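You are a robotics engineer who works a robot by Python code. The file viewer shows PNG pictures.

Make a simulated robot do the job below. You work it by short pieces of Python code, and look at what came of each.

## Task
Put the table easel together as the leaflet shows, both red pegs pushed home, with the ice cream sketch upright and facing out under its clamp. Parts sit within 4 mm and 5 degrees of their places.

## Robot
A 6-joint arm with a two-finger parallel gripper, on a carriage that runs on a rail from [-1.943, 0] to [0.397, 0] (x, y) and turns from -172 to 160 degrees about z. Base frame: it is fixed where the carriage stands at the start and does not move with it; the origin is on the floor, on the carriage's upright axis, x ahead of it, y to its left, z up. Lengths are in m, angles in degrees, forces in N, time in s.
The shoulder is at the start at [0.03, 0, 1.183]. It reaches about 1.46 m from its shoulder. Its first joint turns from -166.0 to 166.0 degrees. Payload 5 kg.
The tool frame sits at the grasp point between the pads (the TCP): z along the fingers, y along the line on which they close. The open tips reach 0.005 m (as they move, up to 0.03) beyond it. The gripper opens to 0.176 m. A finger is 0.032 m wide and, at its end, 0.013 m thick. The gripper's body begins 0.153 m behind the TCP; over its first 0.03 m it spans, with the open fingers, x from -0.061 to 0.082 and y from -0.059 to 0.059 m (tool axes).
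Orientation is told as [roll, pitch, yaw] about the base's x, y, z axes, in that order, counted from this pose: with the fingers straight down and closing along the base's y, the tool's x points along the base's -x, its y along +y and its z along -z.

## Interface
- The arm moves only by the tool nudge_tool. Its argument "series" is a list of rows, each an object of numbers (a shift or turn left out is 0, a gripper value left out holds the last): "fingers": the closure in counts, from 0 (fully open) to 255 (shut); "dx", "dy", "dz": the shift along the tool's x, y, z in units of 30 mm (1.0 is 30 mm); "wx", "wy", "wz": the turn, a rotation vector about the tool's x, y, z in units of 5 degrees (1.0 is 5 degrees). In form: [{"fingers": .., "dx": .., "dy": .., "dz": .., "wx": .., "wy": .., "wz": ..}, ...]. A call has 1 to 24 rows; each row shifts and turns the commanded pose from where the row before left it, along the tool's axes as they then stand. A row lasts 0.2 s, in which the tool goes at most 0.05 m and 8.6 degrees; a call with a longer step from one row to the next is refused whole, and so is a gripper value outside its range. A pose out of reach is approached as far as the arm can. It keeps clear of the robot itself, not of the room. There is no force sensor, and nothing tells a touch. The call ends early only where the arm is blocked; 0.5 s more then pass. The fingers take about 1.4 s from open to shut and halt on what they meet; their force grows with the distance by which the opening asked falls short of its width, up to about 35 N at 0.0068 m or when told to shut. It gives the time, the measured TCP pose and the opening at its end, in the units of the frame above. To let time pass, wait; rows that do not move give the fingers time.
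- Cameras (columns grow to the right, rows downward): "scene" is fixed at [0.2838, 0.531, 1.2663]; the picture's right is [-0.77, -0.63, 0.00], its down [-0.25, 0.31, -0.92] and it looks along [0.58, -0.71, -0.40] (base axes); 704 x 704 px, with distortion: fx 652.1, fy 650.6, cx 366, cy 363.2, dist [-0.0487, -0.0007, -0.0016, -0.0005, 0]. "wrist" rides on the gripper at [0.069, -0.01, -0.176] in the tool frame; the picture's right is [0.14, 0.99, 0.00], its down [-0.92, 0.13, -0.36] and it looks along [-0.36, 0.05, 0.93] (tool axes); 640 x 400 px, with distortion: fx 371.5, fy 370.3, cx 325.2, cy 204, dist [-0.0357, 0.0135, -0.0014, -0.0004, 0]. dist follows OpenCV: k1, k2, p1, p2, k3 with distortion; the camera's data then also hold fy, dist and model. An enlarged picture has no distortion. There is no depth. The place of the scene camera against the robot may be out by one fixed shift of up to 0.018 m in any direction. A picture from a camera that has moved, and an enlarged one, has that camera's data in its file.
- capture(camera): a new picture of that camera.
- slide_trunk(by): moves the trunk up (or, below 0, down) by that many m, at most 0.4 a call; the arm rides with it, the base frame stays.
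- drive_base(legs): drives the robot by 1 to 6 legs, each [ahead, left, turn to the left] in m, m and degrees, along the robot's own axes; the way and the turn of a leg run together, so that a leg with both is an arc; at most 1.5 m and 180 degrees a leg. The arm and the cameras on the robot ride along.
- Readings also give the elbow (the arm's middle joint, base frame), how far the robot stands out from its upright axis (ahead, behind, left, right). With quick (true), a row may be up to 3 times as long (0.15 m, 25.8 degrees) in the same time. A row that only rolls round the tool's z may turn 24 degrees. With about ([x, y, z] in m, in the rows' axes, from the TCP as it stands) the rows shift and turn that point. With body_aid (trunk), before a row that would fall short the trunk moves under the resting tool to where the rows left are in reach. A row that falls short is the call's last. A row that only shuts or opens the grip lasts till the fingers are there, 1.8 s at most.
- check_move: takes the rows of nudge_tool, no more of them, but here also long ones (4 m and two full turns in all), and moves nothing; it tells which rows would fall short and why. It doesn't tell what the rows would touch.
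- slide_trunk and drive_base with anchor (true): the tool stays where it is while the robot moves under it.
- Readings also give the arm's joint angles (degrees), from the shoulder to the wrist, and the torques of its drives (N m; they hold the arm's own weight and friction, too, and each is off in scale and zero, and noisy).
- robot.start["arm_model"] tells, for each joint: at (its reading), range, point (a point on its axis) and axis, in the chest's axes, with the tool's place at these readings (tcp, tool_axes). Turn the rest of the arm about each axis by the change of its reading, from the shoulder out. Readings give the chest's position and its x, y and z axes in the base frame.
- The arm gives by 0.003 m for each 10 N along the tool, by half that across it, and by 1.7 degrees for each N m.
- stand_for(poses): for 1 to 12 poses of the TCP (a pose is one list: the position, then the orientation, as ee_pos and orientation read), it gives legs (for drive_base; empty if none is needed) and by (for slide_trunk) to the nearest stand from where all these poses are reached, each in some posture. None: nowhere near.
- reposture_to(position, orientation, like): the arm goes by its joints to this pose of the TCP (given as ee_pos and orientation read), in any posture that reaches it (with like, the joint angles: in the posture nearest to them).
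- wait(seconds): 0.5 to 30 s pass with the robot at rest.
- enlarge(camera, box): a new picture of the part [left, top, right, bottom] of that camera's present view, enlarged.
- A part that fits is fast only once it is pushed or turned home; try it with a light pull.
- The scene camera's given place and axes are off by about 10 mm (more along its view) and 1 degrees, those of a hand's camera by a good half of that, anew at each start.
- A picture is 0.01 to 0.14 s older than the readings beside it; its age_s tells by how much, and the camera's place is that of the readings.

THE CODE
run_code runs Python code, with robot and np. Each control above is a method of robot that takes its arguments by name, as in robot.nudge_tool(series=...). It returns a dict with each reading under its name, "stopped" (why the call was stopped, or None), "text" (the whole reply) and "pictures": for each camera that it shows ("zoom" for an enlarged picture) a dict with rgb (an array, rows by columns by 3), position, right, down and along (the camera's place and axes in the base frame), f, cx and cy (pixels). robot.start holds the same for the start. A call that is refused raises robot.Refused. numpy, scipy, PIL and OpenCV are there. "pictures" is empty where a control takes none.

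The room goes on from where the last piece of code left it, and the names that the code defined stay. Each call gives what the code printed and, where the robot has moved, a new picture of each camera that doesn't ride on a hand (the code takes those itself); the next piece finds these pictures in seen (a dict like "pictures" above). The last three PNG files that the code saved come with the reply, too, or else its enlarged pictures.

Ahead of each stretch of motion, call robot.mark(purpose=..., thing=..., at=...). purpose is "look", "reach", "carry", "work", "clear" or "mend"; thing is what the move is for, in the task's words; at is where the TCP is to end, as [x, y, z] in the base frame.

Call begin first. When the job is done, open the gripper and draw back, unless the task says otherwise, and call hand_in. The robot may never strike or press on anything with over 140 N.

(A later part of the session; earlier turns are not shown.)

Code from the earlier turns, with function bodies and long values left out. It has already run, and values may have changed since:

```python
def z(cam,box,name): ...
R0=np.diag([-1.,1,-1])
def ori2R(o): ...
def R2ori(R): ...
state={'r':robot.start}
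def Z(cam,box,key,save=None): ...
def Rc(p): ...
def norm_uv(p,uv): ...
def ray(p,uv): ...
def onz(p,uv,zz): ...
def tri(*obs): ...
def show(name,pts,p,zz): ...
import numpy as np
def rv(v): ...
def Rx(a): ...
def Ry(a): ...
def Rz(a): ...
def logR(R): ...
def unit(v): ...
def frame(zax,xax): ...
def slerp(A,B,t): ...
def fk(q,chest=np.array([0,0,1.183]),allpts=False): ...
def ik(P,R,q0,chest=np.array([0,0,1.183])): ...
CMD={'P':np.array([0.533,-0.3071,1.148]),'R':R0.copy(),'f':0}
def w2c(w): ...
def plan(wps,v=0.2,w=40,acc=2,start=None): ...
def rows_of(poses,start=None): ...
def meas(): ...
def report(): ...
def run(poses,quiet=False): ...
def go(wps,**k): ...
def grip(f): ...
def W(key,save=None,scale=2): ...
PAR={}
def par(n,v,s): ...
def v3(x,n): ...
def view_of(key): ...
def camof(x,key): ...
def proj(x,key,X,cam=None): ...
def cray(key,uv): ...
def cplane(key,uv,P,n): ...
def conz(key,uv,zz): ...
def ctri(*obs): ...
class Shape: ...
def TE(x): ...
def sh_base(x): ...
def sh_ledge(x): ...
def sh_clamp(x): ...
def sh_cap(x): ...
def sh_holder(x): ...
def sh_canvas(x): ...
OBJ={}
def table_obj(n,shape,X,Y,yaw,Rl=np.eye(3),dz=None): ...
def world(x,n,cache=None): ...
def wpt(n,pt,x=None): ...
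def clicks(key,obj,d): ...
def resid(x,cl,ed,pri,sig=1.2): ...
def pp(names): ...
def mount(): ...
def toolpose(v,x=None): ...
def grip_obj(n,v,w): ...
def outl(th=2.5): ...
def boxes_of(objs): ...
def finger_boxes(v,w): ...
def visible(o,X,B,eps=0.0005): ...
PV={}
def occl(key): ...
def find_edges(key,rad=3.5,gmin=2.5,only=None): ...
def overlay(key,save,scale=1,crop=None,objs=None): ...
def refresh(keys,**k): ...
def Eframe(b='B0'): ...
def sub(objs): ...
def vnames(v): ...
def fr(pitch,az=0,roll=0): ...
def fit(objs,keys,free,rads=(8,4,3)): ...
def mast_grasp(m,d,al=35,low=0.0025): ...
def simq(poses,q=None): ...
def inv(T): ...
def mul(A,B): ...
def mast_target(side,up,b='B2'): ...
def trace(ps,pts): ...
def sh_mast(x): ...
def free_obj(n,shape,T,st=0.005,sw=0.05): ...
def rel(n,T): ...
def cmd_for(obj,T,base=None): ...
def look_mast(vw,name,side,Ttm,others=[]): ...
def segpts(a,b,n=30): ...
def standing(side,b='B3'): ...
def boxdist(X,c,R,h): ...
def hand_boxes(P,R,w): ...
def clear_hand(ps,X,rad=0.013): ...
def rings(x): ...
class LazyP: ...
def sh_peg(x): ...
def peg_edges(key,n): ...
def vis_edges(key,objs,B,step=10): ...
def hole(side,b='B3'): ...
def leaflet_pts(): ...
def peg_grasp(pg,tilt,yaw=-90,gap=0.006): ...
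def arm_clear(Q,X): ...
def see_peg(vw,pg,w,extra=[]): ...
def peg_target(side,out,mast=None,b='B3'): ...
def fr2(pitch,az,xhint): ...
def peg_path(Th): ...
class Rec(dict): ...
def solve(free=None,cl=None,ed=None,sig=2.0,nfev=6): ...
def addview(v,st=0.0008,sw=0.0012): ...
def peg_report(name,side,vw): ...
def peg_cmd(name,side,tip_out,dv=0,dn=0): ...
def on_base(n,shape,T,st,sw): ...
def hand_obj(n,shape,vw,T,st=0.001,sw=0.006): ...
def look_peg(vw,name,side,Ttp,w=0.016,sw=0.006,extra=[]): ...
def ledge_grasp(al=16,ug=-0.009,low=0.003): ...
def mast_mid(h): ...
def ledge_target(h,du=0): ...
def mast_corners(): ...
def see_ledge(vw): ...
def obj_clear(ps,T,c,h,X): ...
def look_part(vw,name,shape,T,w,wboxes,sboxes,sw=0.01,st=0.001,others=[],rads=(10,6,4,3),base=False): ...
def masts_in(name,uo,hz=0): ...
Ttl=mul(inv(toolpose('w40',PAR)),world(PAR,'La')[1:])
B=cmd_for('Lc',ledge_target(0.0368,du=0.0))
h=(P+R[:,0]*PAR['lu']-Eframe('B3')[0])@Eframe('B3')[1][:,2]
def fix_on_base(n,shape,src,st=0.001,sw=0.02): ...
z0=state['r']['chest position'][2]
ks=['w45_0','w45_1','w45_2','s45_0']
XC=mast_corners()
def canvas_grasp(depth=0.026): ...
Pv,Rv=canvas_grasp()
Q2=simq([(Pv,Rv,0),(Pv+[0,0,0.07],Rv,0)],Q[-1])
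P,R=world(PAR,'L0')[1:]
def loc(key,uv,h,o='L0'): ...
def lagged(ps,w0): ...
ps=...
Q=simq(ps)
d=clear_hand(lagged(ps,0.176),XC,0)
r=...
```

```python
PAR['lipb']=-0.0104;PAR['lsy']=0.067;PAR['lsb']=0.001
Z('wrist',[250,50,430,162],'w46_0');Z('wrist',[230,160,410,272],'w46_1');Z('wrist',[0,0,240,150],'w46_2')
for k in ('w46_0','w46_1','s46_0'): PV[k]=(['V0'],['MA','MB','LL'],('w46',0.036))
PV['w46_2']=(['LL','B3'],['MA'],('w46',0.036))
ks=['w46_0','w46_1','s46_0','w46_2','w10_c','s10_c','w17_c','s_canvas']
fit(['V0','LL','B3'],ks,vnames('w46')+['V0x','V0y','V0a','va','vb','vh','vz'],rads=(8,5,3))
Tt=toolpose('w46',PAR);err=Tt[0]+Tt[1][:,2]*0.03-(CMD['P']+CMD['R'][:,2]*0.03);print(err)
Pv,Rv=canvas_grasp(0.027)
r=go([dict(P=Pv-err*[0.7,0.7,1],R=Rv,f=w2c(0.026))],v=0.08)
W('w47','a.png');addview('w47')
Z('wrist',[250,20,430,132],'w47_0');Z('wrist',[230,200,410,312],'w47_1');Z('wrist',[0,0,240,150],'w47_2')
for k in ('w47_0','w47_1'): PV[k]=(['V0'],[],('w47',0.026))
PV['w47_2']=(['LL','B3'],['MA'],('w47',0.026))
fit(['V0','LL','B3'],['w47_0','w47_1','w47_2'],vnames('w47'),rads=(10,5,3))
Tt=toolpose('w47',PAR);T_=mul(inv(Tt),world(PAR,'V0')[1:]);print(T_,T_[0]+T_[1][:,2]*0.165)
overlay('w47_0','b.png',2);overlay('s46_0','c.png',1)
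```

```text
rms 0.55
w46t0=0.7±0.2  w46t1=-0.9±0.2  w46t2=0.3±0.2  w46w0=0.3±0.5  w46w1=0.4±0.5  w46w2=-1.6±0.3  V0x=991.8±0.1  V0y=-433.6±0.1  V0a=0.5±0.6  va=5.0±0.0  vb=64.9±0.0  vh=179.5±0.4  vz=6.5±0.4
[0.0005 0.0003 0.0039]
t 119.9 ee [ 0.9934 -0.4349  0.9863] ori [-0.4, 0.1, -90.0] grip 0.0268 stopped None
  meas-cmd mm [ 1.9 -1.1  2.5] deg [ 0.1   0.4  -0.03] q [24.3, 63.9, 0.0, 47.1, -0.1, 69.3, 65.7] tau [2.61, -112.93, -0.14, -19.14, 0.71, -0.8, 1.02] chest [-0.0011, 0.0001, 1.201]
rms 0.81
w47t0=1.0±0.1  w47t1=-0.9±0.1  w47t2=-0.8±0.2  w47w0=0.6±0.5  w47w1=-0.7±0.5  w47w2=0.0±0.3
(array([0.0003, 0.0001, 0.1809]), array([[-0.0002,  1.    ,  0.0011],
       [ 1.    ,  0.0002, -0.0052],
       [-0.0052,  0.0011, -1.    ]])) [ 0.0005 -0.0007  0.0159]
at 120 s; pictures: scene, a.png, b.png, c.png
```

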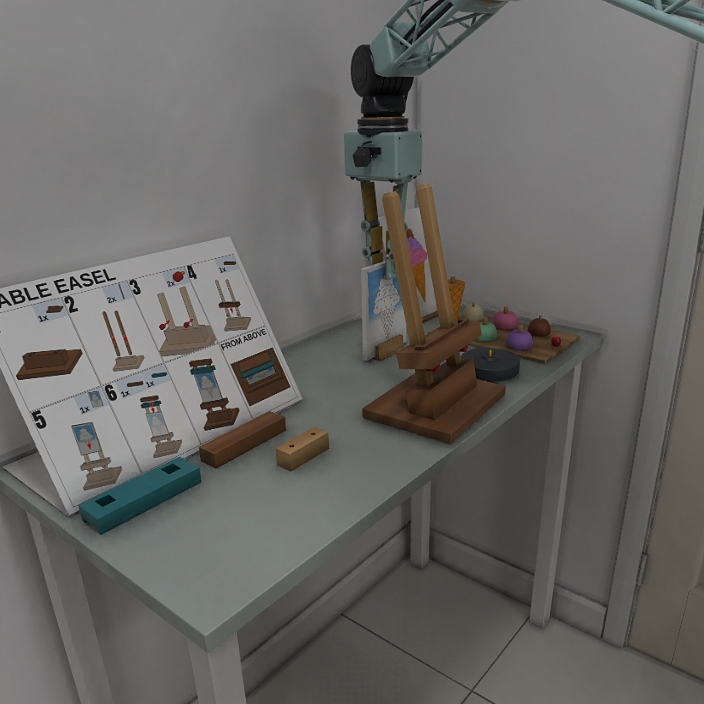

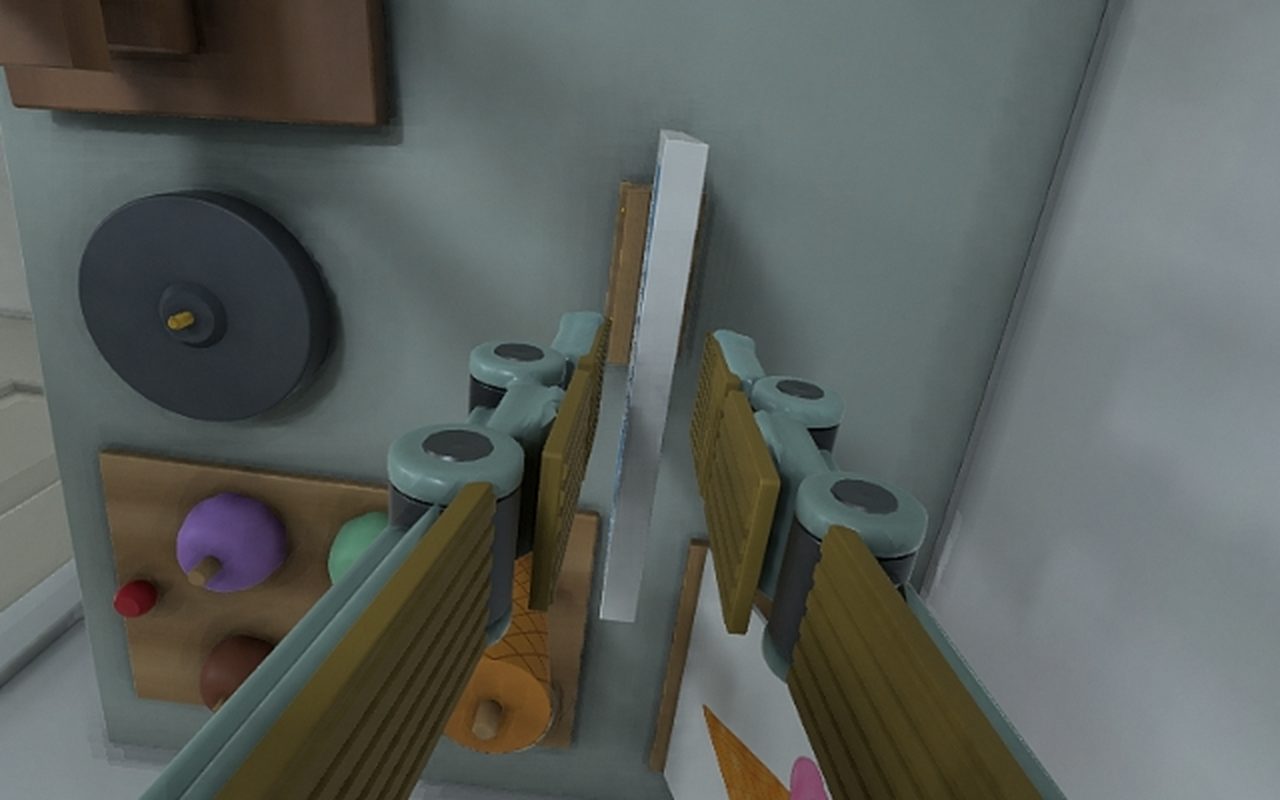

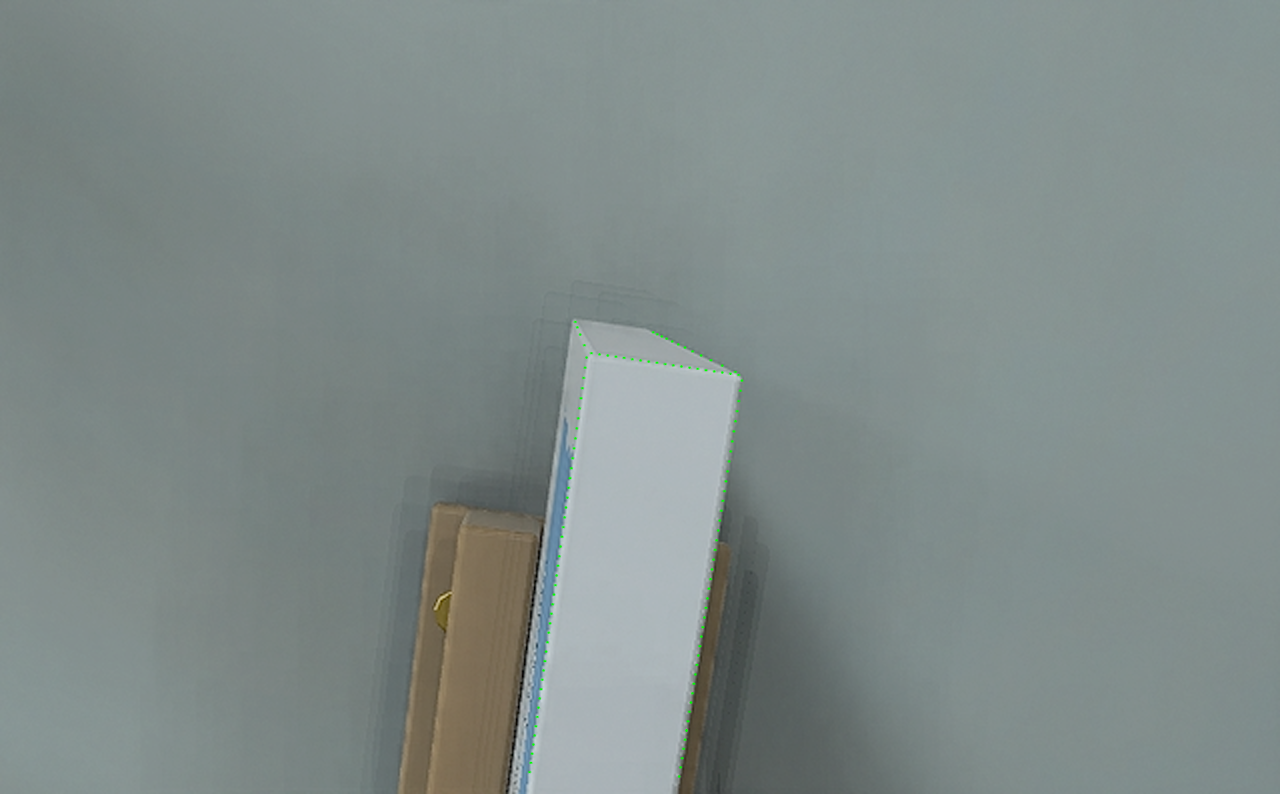

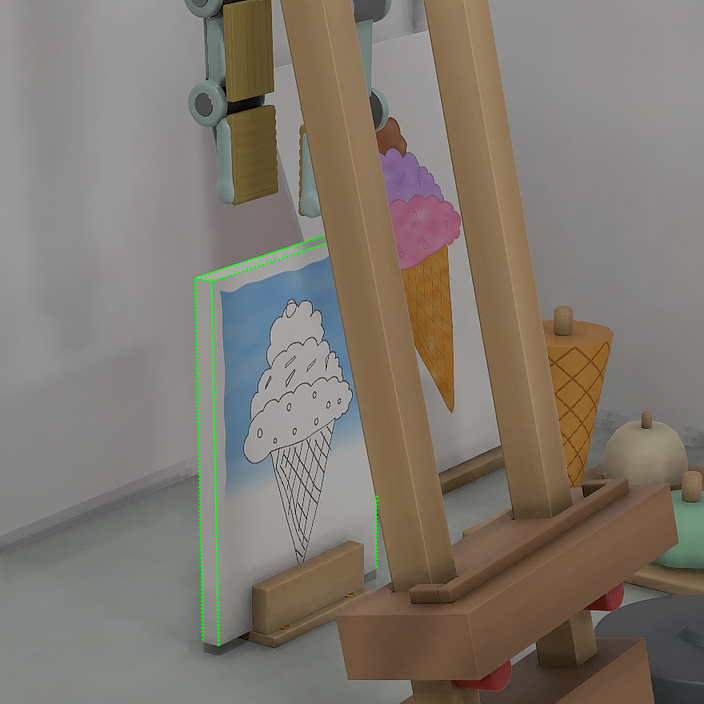

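```python
import inspect
for k in ['va','vb','vh','ca','cb','ch','cu','chh','hs','ka','kb','kh','lu']:
    print(k, round(PAR[k]*1000,2))
print(Eframe('B3'))
print('mast_mid(0.0635)',mast_mid(0.0635))
print('LL',world(PAR,'LL')[1:])
print('V0',world(PAR,'V0')[1:])
print('Tt',Tt);print('T_',T_)
print(CMD)
print(state['r']['text'])
print(list(OBJ.keys()))
```

```text
va 4.96
vb 64.92
vh 179.5
ca 22.76
cb 75.02
ch 23.92
cu 4.73
chh 9.63
hs 48.1
ka 17.35
kb 69.91
kh 23.97
lu 10.97
(array([ 0.7704, -0.2916,  0.8616]), array([[ 0.9753, -0.0794,  0.2063],
       [ 0.0777,  0.9968,  0.0164],
       [-0.2069,  0.    ,  0.9784]]))
mast_mid(0.0635) (array([ 0.7845, -0.2904,  0.9235]), array([[ 0.9725, -0.0792,  0.2192],
       [ 0.0775,  0.9969,  0.0165],
       [-0.2199,  0.0009,  0.9755]]))
LL (array([ 0.7688, -0.292 ,  0.9004]), array([[ 0.9736, -0.0802,  0.2138],
       [ 0.0782,  0.9968,  0.0182],
       [-0.2145, -0.001 ,  0.9767]]))
V0 (array([ 0.9918, -0.4336,  0.8052]), array([[ 1.    , -0.0005,  0.    ],
       [ 0.0005,  1.    ,  0.    ],
       [ 0.    ,  0.    ,  1.    ]]))
Tt (array([ 0.9927, -0.4342,  0.9861]), array([[-0.0007,  1.    , -0.0052],
       [ 1.    ,  0.0007,  0.0011],
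       [ 0.0011, -0.0052, -1.    ]]))
T_ (array([0.0003, 0.0001, 0.1809]), array([[-0.0002,  1.    ,  0.0011],
       [ 1.    ,  0.0002, -0.0052],
       [-0.0052,  0.0011, -1.    ]]))
{'P': array([ 0.9915, -0.4338,  0.9838]), 'R': array([[-0.0005,  1.    ,  0.    ],
       [ 1.    ,  0.0005,  0.    ],
       [ 0.    ,  0.    , -1.    ]]), 'f': 217.32954545454547}
time_s: 119.9
ee_pos: [0.9934, -0.4349, 0.9863]
orientation: [-0.4, 0.1, -90.0]
grip_width: 0.0268
joint angles: [24.3, 63.9, 0.0, 47.1, -0.1, 69.3, 65.7]
joint torques: [2.61, -112.93, -0.14, -19.14, 0.71, -0.8, 1.02]
elbow: [0.5818, -0.2474, 1.4467]
joints allow a turn about the tool's z of: [100.0, -230.0]
trunk travel left (down, up): [-0.17, 0.18]
robot x, y, heading: [0.0021, -0.0018, -0.0]
stands out: [1.058, 2.173, 0.355, 0.497]
chest position: [-0.0011, 0.0001, 1.201]
chest axes: [[1.0, 0.0, 0.0], [0.0, 1.0, 0.0], [0.0, 0.0, 1.0]]
['B0', 'M1', 'M2', 'L0', 'C0', 'K0', 'H0', 'V0', 'G1', 'G0', 'B1', 'G2', 'B2', 'G5', 'G8', 'Ma', 'Mb', 'Mc', 'Md', 'B3', 'Me', 'MA', 'Mf', 'Mg', 'P1', 'P2', 'Pa', 'MB', 'Pb', 'B4', 'Pc', 'Pd', 'Pe', 'Pf', 'Pg', 'Ph', 'Pi', 'Pj', 'Pk', 'Pl', 'Pm', 'Pn', 'La', 'Lb', 'Lc', 'Ld', 'Le', 'LL']
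at 120 s; pictures: none, as the robot has not moved
```

```python
from PIL import Image
r=robot.capture(camera='scene');Image.fromarray(r['pictures']['scene']['rgb']).save('a.png')
r=robot.capture(camera='wrist');Image.fromarray(r['pictures']['wrist']['rgb']).save('b.png')
```

```text
at 120 s; pictures: a.png, b.png
```

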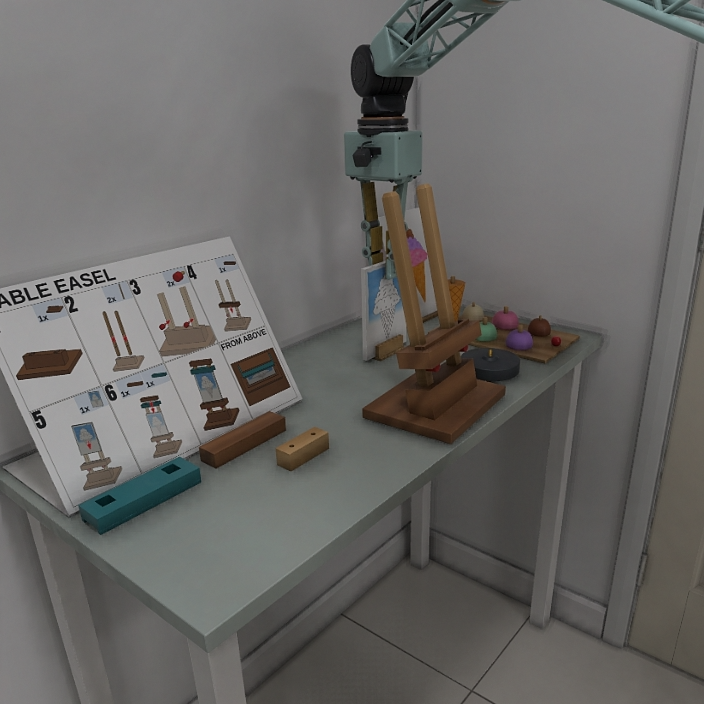

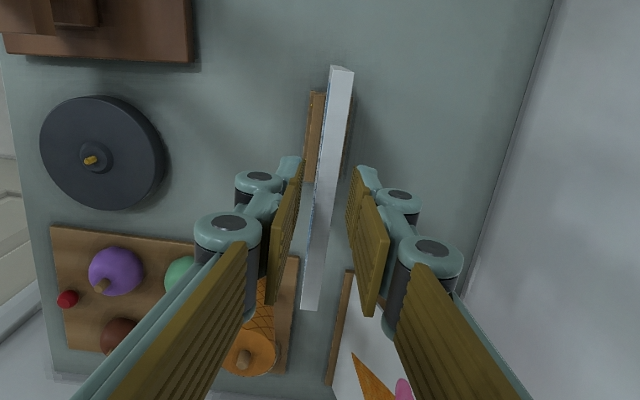

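```python
print({k:round(PAR[k]*1000,1) for k in ['la','lb','lh','lipf','lipb','liph','lipy','lsy','lsb']})
def canvas_target(dh,du=0):
    P,R=world(PAR,'LL')[1:];Rm=mast_mid(0.0635)[1]
    return (P+R@np.array([-0.0045,0,PAR['lh']])+Rm@np.array([du,0,dh]),Rm)
Tc=(np.array([0.9915,-0.4338,0.9838]),CMD['R'])
def tool_for(Tobj,T): return mul(Tobj,inv(T))
off=np.array([0.001,-0.0004,0.0023])
Ph,Rh=tool_for(canvas_target(0.018,-0.007),T_);Ph=Ph-off
Pf,Rf=tool_for(canvas_target(0.04,-0.05),T_);Pf=Pf-off
print(Ph,Pf,Rh)
wps=[dict(P=CMD['P']+[0,0,0.075],r=0.02,v=0.1,f=255),dict(P=[0.965,-0.452,1.15],r=0.05),dict(P=[0.765,-0.455,1.15],R=Rf,r=0.06),dict(P=Pf,R=Rf,r=0.035),dict(P=Ph,R=Rh,v=0.08)]
ps=plan(wps,v=0.2,start=(CMD['P'],CMD['R'],255))
Q=simq(ps);XC=mast_corners()
ps_=[(P,R,w2c(0.01)) for P,R,f in ps]
clear_hand(ps_,XC,0);obj_clear(ps,T_,[0,0,0.09],[0.005,0.065,0.09],XC);arm_clear(Q,XC)
Lp=np.concatenate([segpts(wpt('LL','b'+a+'-+'),wpt('LL','b'+a+'++'),50) for a in '-+'])
obj_clear(ps,T_,[0,0,0.09],[0.005,0.065,0.09],Lp)
obj_clear(ps,T_,[0,0,0.09],[0.005,0.065,0.09],np.array([[0.951,-0.612,0.918],[1.124,-0.577,1.034],[0.783,-0.48,0.84]]))
print(np.round([p[0] for p in ps],3))
```

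```text
{'la': np.float64(29.0), 'lb': np.float64(85.1), 'lh': np.float64(25.9), 'lipf': np.float64(-16.0), 'lipb': -10.4, 'liph': np.float64(5.2), 'lipy': np.float64(73.7), 'lsy': 67.0, 'lsb': 1.0}
[ 0.8066 -0.2892  1.1198] [ 0.7696 -0.2922  1.1507] [[-0.0792  0.9713 -0.2243]
 [ 0.9969  0.0776 -0.0158]
 [ 0.002  -0.2249 -0.9744]]
19 rows; end q [18. 42.  0. 79. -5. 71. 69.] min [18. 39.  0. 44. -7. 69. 60.] max [28. 63.  0. 82.  0. 79. 69.] max step [2. 3. 0. 6. 2. 2. 2.]
hand clearance 0.021 at row 15
object clearance [0.17  0.167 0.163 0.159 0.15  0.134 0.11  0.078 0.05  0.044 0.046 0.059 0.061 0.057 0.052 0.037 0.022 0.013 0.008]
forearm clearance 0.143 at row 0
object clearance [0.177 0.177 0.177 0.177 0.173 0.163 0.144 0.107 0.07  0.053 0.043 0.045 0.047 0.045 0.042 0.031 0.023 0.019 0.02 ]
object clearance [0.119 0.119 0.119 0.119 0.115 0.106 0.105 0.113 0.135 0.135 0.132 0.139 0.143 0.154 0.172 0.175 0.168 0.163 0.161]
[[ 0.992 -0.434  0.99 ]
 [ 0.992 -0.434  1.003]
 [ 0.992 -0.434  1.023]
 [ 0.991 -0.434  1.043]
 [ 0.988 -0.436  1.071]
 [ 0.977 -0.444  1.108]
 [ 0.955 -0.45   1.139]
 [ 0.919 -0.453  1.15 ]
 [ 0.879 -0.453  1.15 ]
 [ 0.84  -0.454  1.15 ]
 [ 0.801 -0.451  1.15 ]
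 [ 0.772 -0.427  1.15 ]
 [ 0.767 -0.389  1.15 ]
 [ 0.768 -0.349  1.15 ]
 [ 0.77  -0.312  1.15 ]
 [ 0.782 -0.292  1.14 ]
 [ 0.795 -0.29   1.13 ]
 [ 0.803 -0.29   1.123]
 [ 0.807 -0.289  1.12 ]]
at 120 s; pictures: none, as the robot has not moved
```

```python
grip(255)
W('w48','a.png')
Z('scene',[330,170,470,380],'s48_0','b.png');
```

```text
t 120.7 ee [ 0.9935 -0.4349  0.9861] ori [-0.4, 0.1, -90.0] grip 0.0099 stopped None
  meas-cmd mm [ 2.  -1.1  2.3] deg [ 0.1   0.4  -0.03] q [24.3, 63.9, 0.0, 47.2, -0.1, 69.2, 65.7] tau [2.99, -112.93, -0.9, -17.98, 0.58, -0.78, 0.85] chest [-0.001, 0.0001, 1.201]
at 121 s; pictures: scene, a.png, b.png
```

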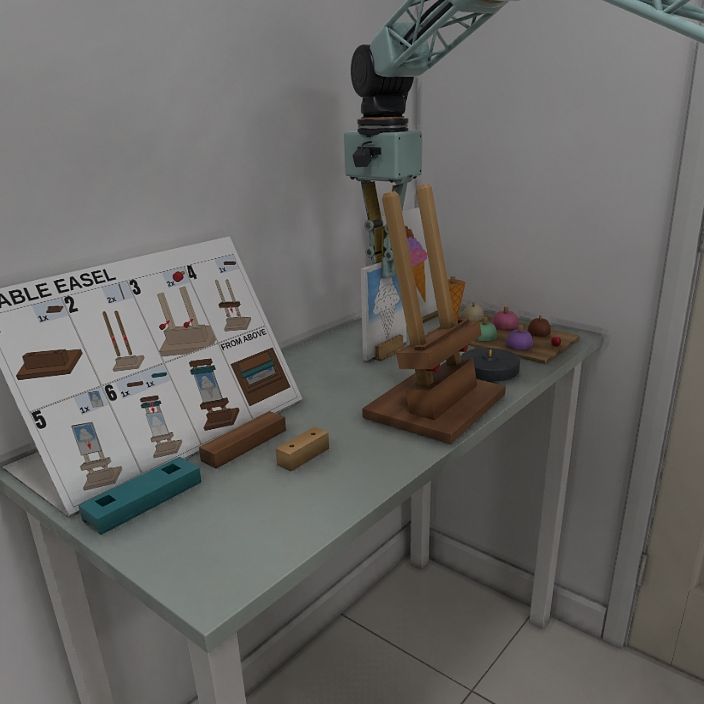

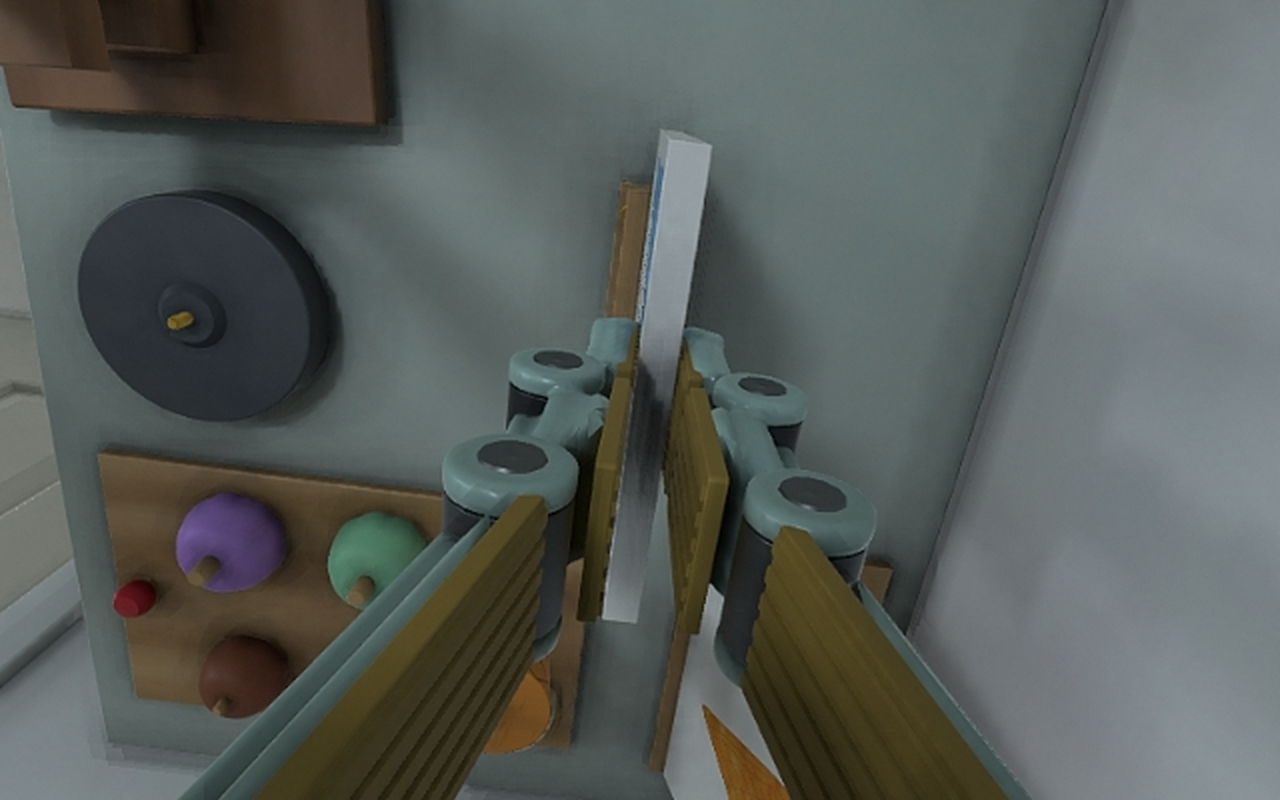

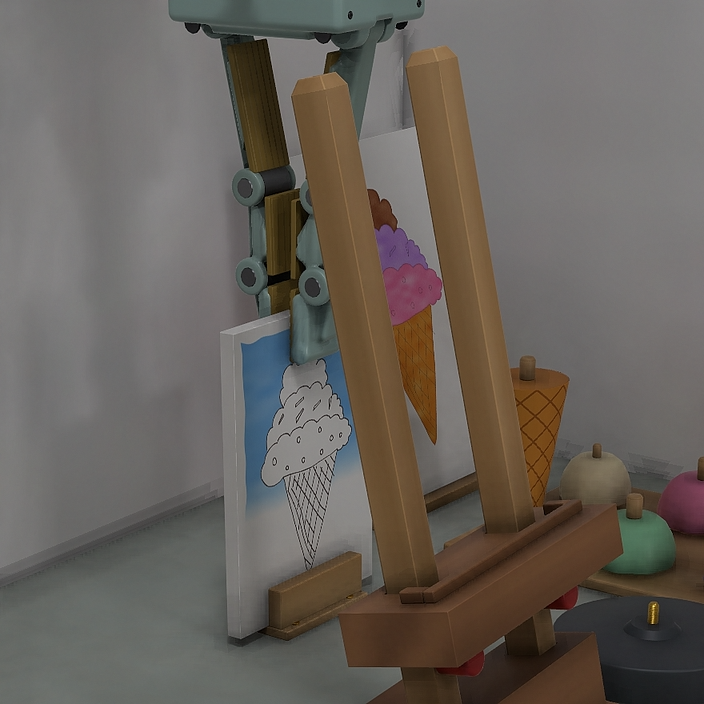

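```python
robot.mark(purpose='carry',thing='ice cream sketch',at=[float(v) for v in tool_for(canvas_target(0),T_)[0]])
ps=plan(wps,v=0.2);run(ps)
W('w49','a.png')
Z('scene',[330,130,530,430],'s49_0','b.png');
```

```text
t 125.0 ee [ 0.8075 -0.2897  1.1237] ori [-12.9, -0.1, -85.4] grip 0.0099 stopped None
  meas-cmd mm [ 0.9 -0.5  3.9] deg [-0.21 -0.11  0.06] q [18.5, 42.4, 0.0, 78.3, -5.3, 71.4, 69.3] tau [3.36, -91.9, 0.3, -15.86, 0.31, -0.3, 0.85] chest [-0.001, 0.0001, 1.201]
at 125 s; pictures: scene, a.png, b.png
```

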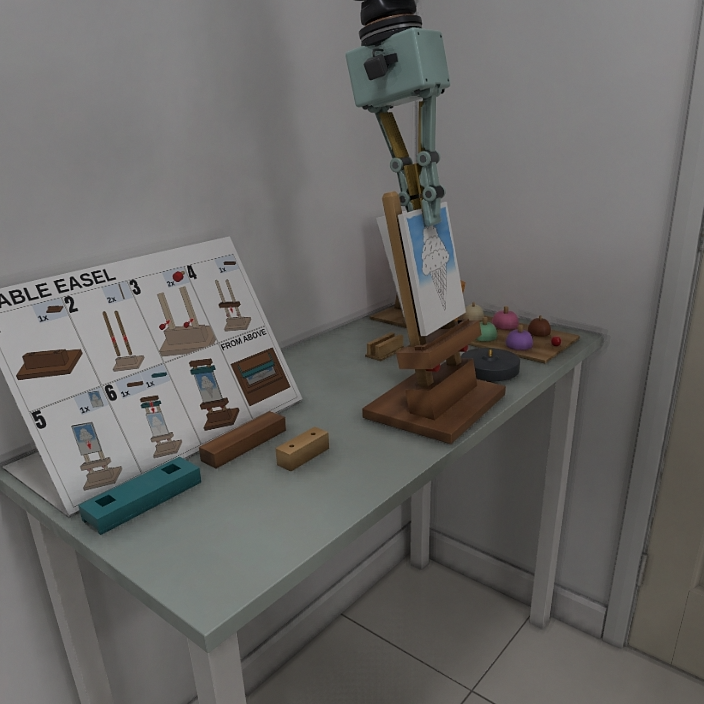

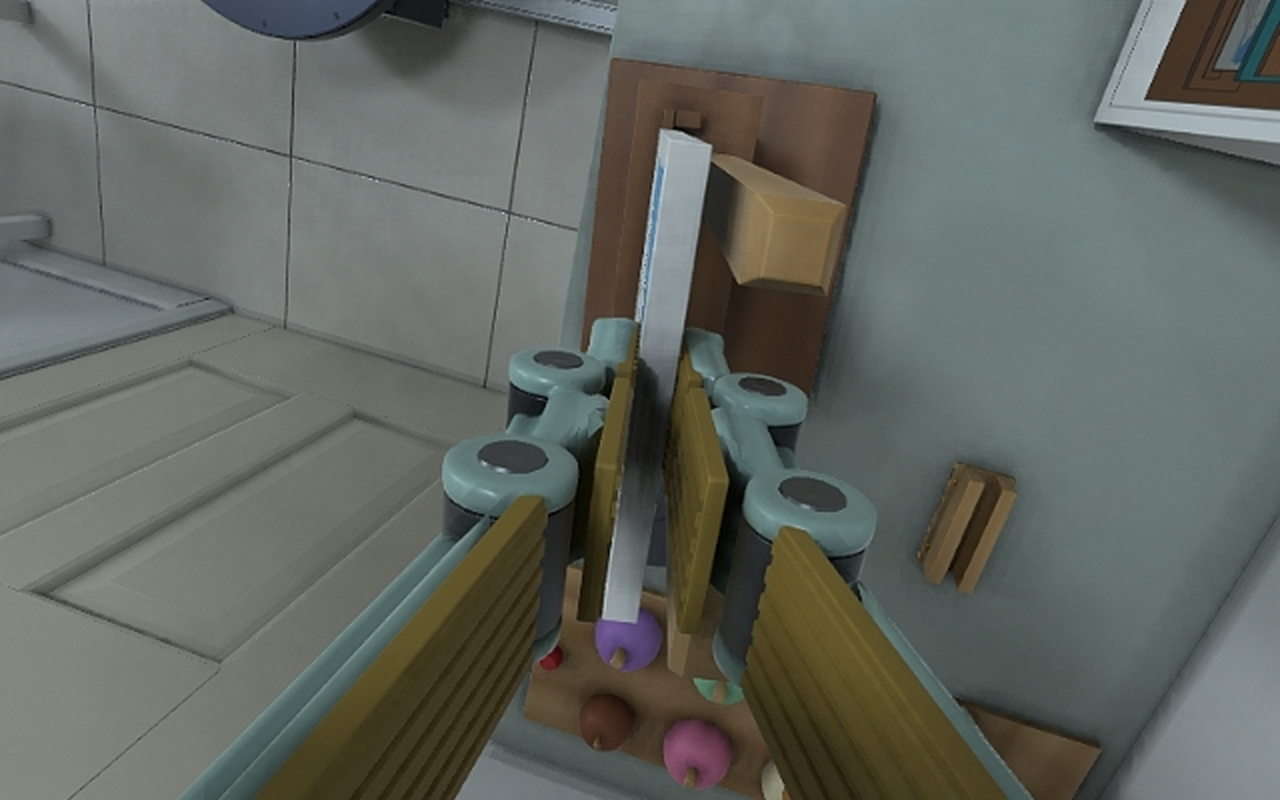

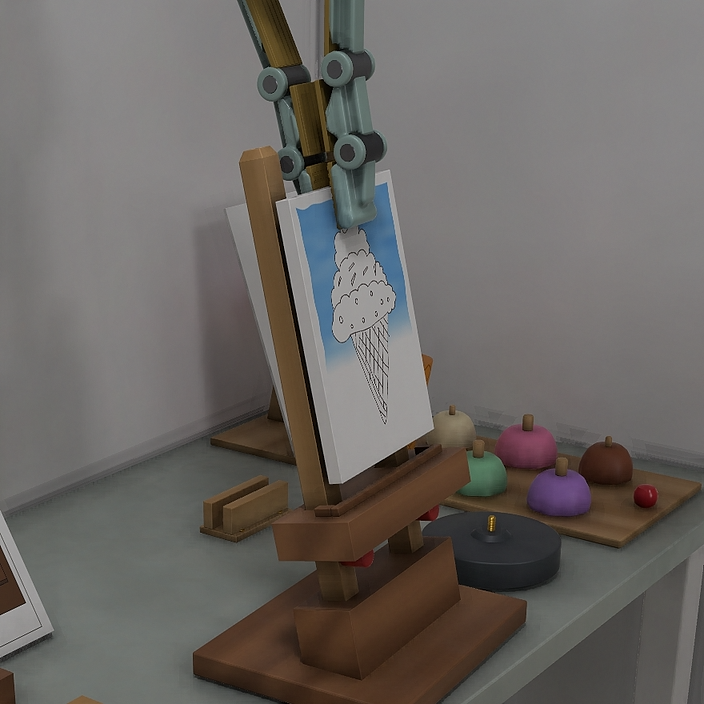

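```python
def sh_canvas2(x):
    s=Shape();s.box('b',[-x['va'],-x['vb'],0],[x['va'],x['vb'],x['vh']],edges='tvb');return s
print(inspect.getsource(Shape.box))
look_part('w49','Va',sh_canvas2,T_,0.0099,[[280,10,460,190],[270,240,380,350]],[[380,270,500,390],[370,170,480,280],[350,320,520,460]],others=['LL'],rads=(8,5,4,3))
rel('Va',canvas_target(0))
```

```text
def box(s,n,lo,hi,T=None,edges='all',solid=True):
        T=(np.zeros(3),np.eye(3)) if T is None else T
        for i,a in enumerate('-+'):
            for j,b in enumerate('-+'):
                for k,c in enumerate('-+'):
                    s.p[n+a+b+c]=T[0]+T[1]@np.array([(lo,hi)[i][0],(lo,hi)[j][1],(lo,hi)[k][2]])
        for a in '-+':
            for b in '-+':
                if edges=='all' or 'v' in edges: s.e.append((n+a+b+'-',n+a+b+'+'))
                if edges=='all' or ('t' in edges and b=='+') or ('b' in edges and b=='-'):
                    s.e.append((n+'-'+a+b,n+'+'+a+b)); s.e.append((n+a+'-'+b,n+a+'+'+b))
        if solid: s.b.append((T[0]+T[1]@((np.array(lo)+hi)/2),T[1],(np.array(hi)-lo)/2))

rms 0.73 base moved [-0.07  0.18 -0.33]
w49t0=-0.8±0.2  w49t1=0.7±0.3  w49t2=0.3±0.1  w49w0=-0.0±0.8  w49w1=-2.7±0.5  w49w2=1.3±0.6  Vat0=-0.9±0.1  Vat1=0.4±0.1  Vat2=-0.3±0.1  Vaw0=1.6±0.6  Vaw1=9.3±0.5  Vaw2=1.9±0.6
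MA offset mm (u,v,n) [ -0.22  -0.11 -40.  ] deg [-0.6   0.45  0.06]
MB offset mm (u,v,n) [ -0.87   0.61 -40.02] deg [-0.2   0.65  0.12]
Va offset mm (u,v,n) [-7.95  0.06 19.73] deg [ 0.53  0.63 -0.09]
at 125 s; pictures: c.png, a.png, b.png
```

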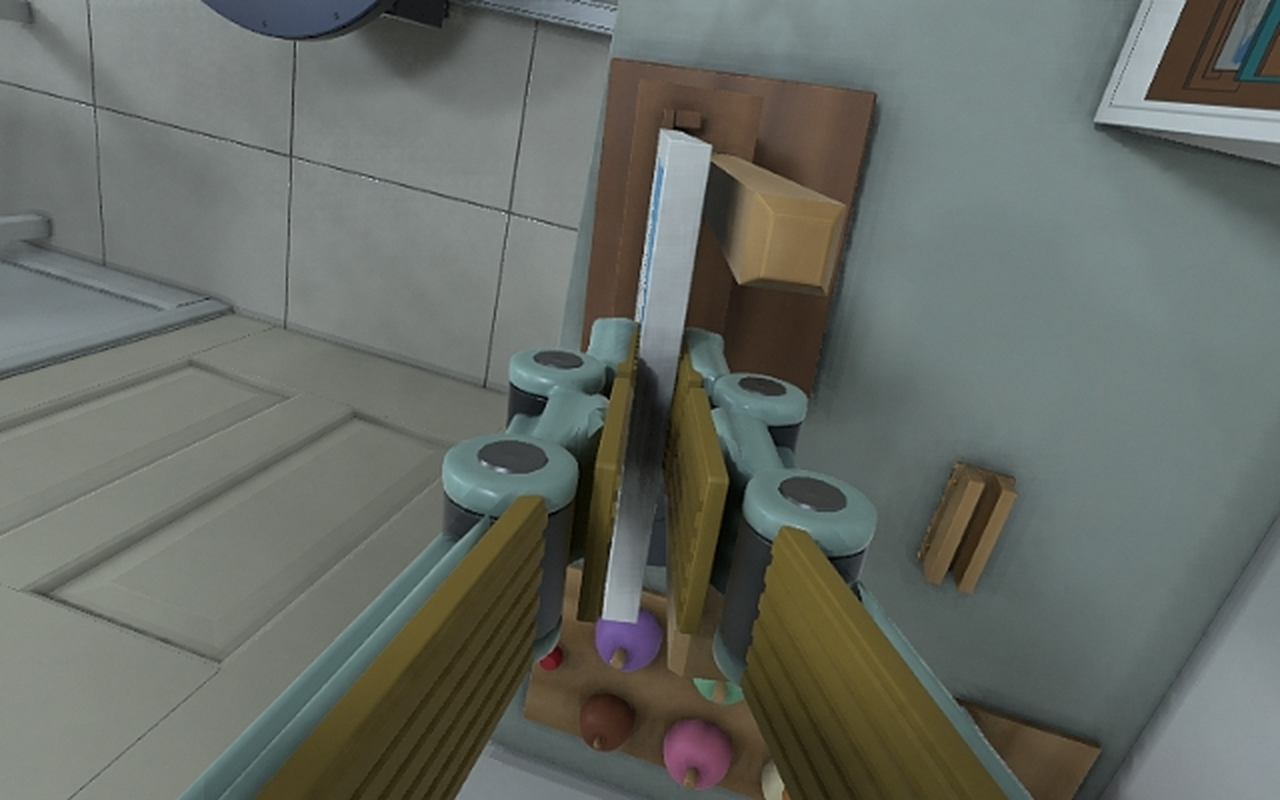

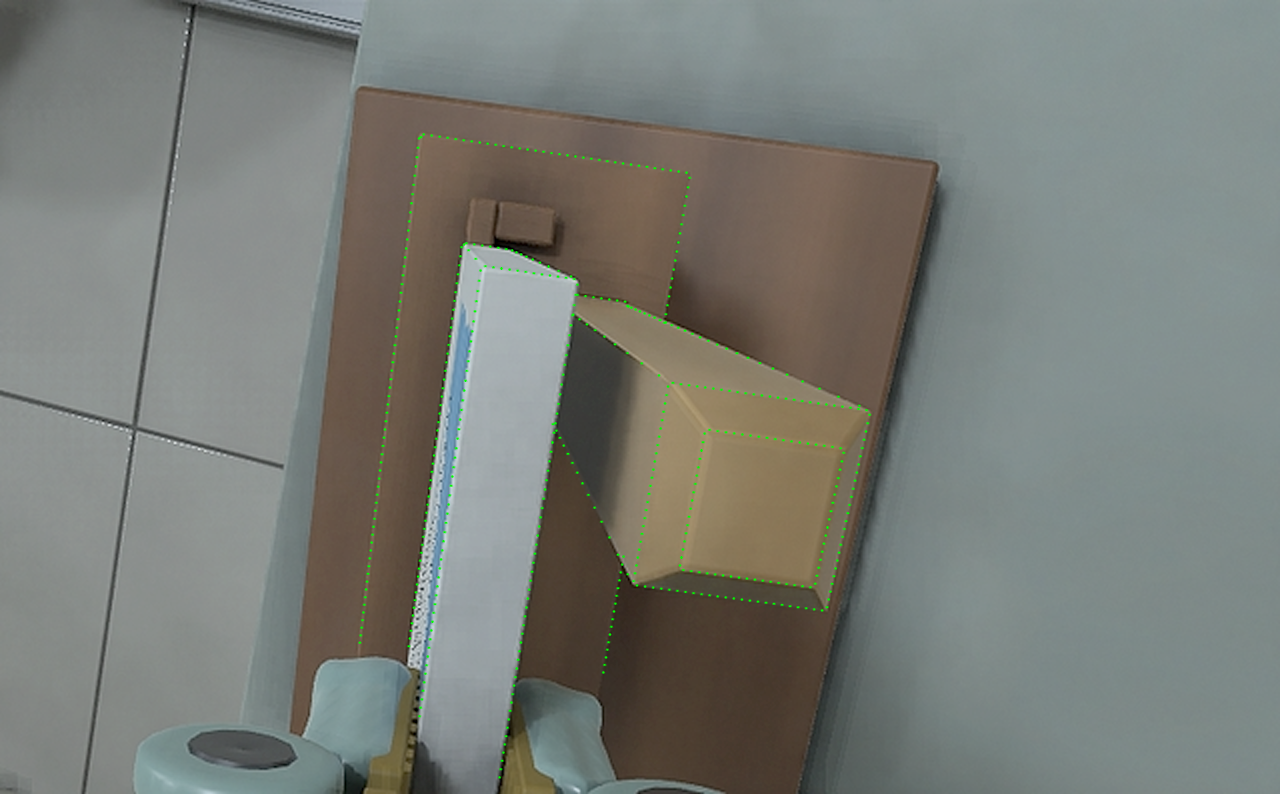

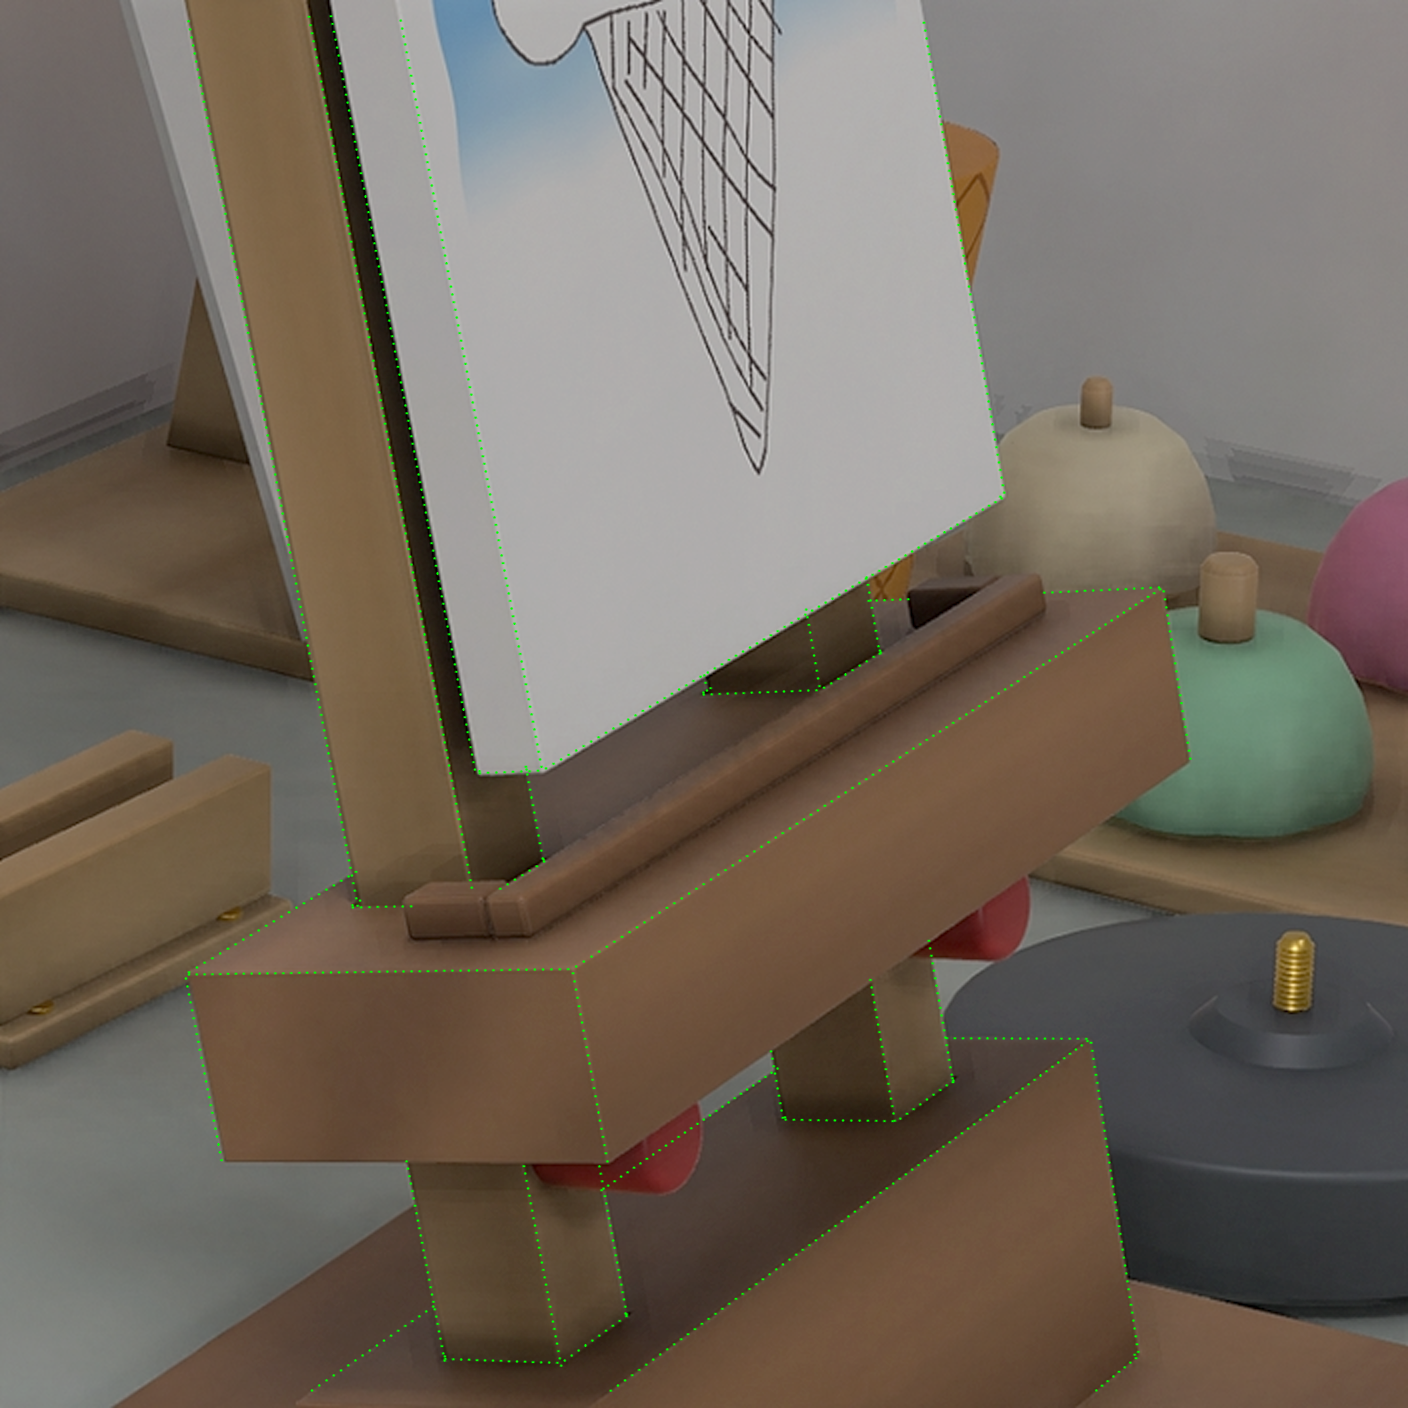

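```python
def gaps(n):
    P,R=world(PAR,n)[1:]
    for m in ('MA','MB'):
        Pm,Rm=world(PAR,m)[1:];g=-1 if m=='MA' else 1
        print(m,'back gap bottom/top mm',[round(1000*(-(Rm.T@(P+R@np.array([PAR['va'],g*PAR['hs'],z])-Pm))[0]-0.009),2) for z in (0,PAR['vh'])])
    Pl,Rl=world(PAR,'LL')[1:]
    for g in (-1,1): print('front corner in ledge',np.round(1000*(Rl.T@(P+R@np.array([-PAR['va'],g*PAR['vb'],0])-Pl)-[0,0,PAR['lh']]),2))
gaps('Va')
P1,R1=cmd_for('Va',canvas_target(0.013,-0.0008));P2,R2=cmd_for('Va',canvas_target(0.0075,0.0))
Tva=mul(inv(toolpose('w49',PAR)),world(PAR,'Va')[1:])
go([dict(P=P1,R=R1,r=0.004),dict(P=P2,R=R2)],v=0.03)
look_part('w50','Vb',sh_canvas2,Tva,0.0099,[[280,10,460,190],[270,240,380,350]],[[380,270,500,390],[370,170,480,280],[350,320,520,460]],others=['LL'],rads=(6,4,3),sw=0.003,st=0.0004)
rel('Vb',canvas_target(0));gaps('Vb')
```

```text
MA back gap bottom/top mm [np.float64(9.33), np.float64(7.03)]
MB back gap bottom/top mm [np.float64(8.98), np.float64(7.32)]
front corner in ledge [-17.67 -64.71  19.56]
front corner in ledge [-17.24  65.14  19.96]
t 126.3 ee [ 0.8104 -0.2899  1.1107] ori [-12.7, -0.3, -85.5] grip 0.0099 stopped None
  meas-cmd mm [ 0.7 -2.4  4.1] deg [ 0.05  0.34 -0.25] q [18.3, 42.9, 0.0, 79.1, -5.5, 69.7, 69.8] tau [3.03, -92.17, 0.89, -16.78, 0.29, -0.24, 0.78] chest [-0.001, 0.0001, 1.201]
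rms 0.87 base moved [ 0.01 -0.04 -0.  ]
w50t0=-0.7±0.2  w50t1=0.2±0.3  w50t2=0.2±0.1  w50w0=4.1±0.8  w50w1=2.5±0.5  w50w2=1.3±0.6  Vbt0=0.1±0.1  Vbt1=-0.1±0.1  Vbt2=0.6±0.1  Vbw0=-3.9±0.7  Vbw1=-0.6±0.5  Vbw2=-0.9±0.6
MA offset mm (u,v,n) [ -0.28  -0.08 -40.  ] deg [-0.9   0.39  0.19]
MB offset mm (u,v,n) [ -0.57   0.03 -39.99] deg [-0.47  0.52 -0.55]
Vb offset mm (u,v,n) [-1.31  0.33  6.8 ] deg [ 0.41  0.32 -0.18]
MA back gap bottom/top mm [np.float64(2.77), np.float64(1.58)]
MB back gap bottom/top mm [np.float64(2.43), np.float64(1.64)]
front corner in ledge [-11.07 -64.5    7.  ]
front corner in ledge [-10.39  65.35   6.7 ]
at 126 s; pictures: scene, c.png, a.png, b.png
```

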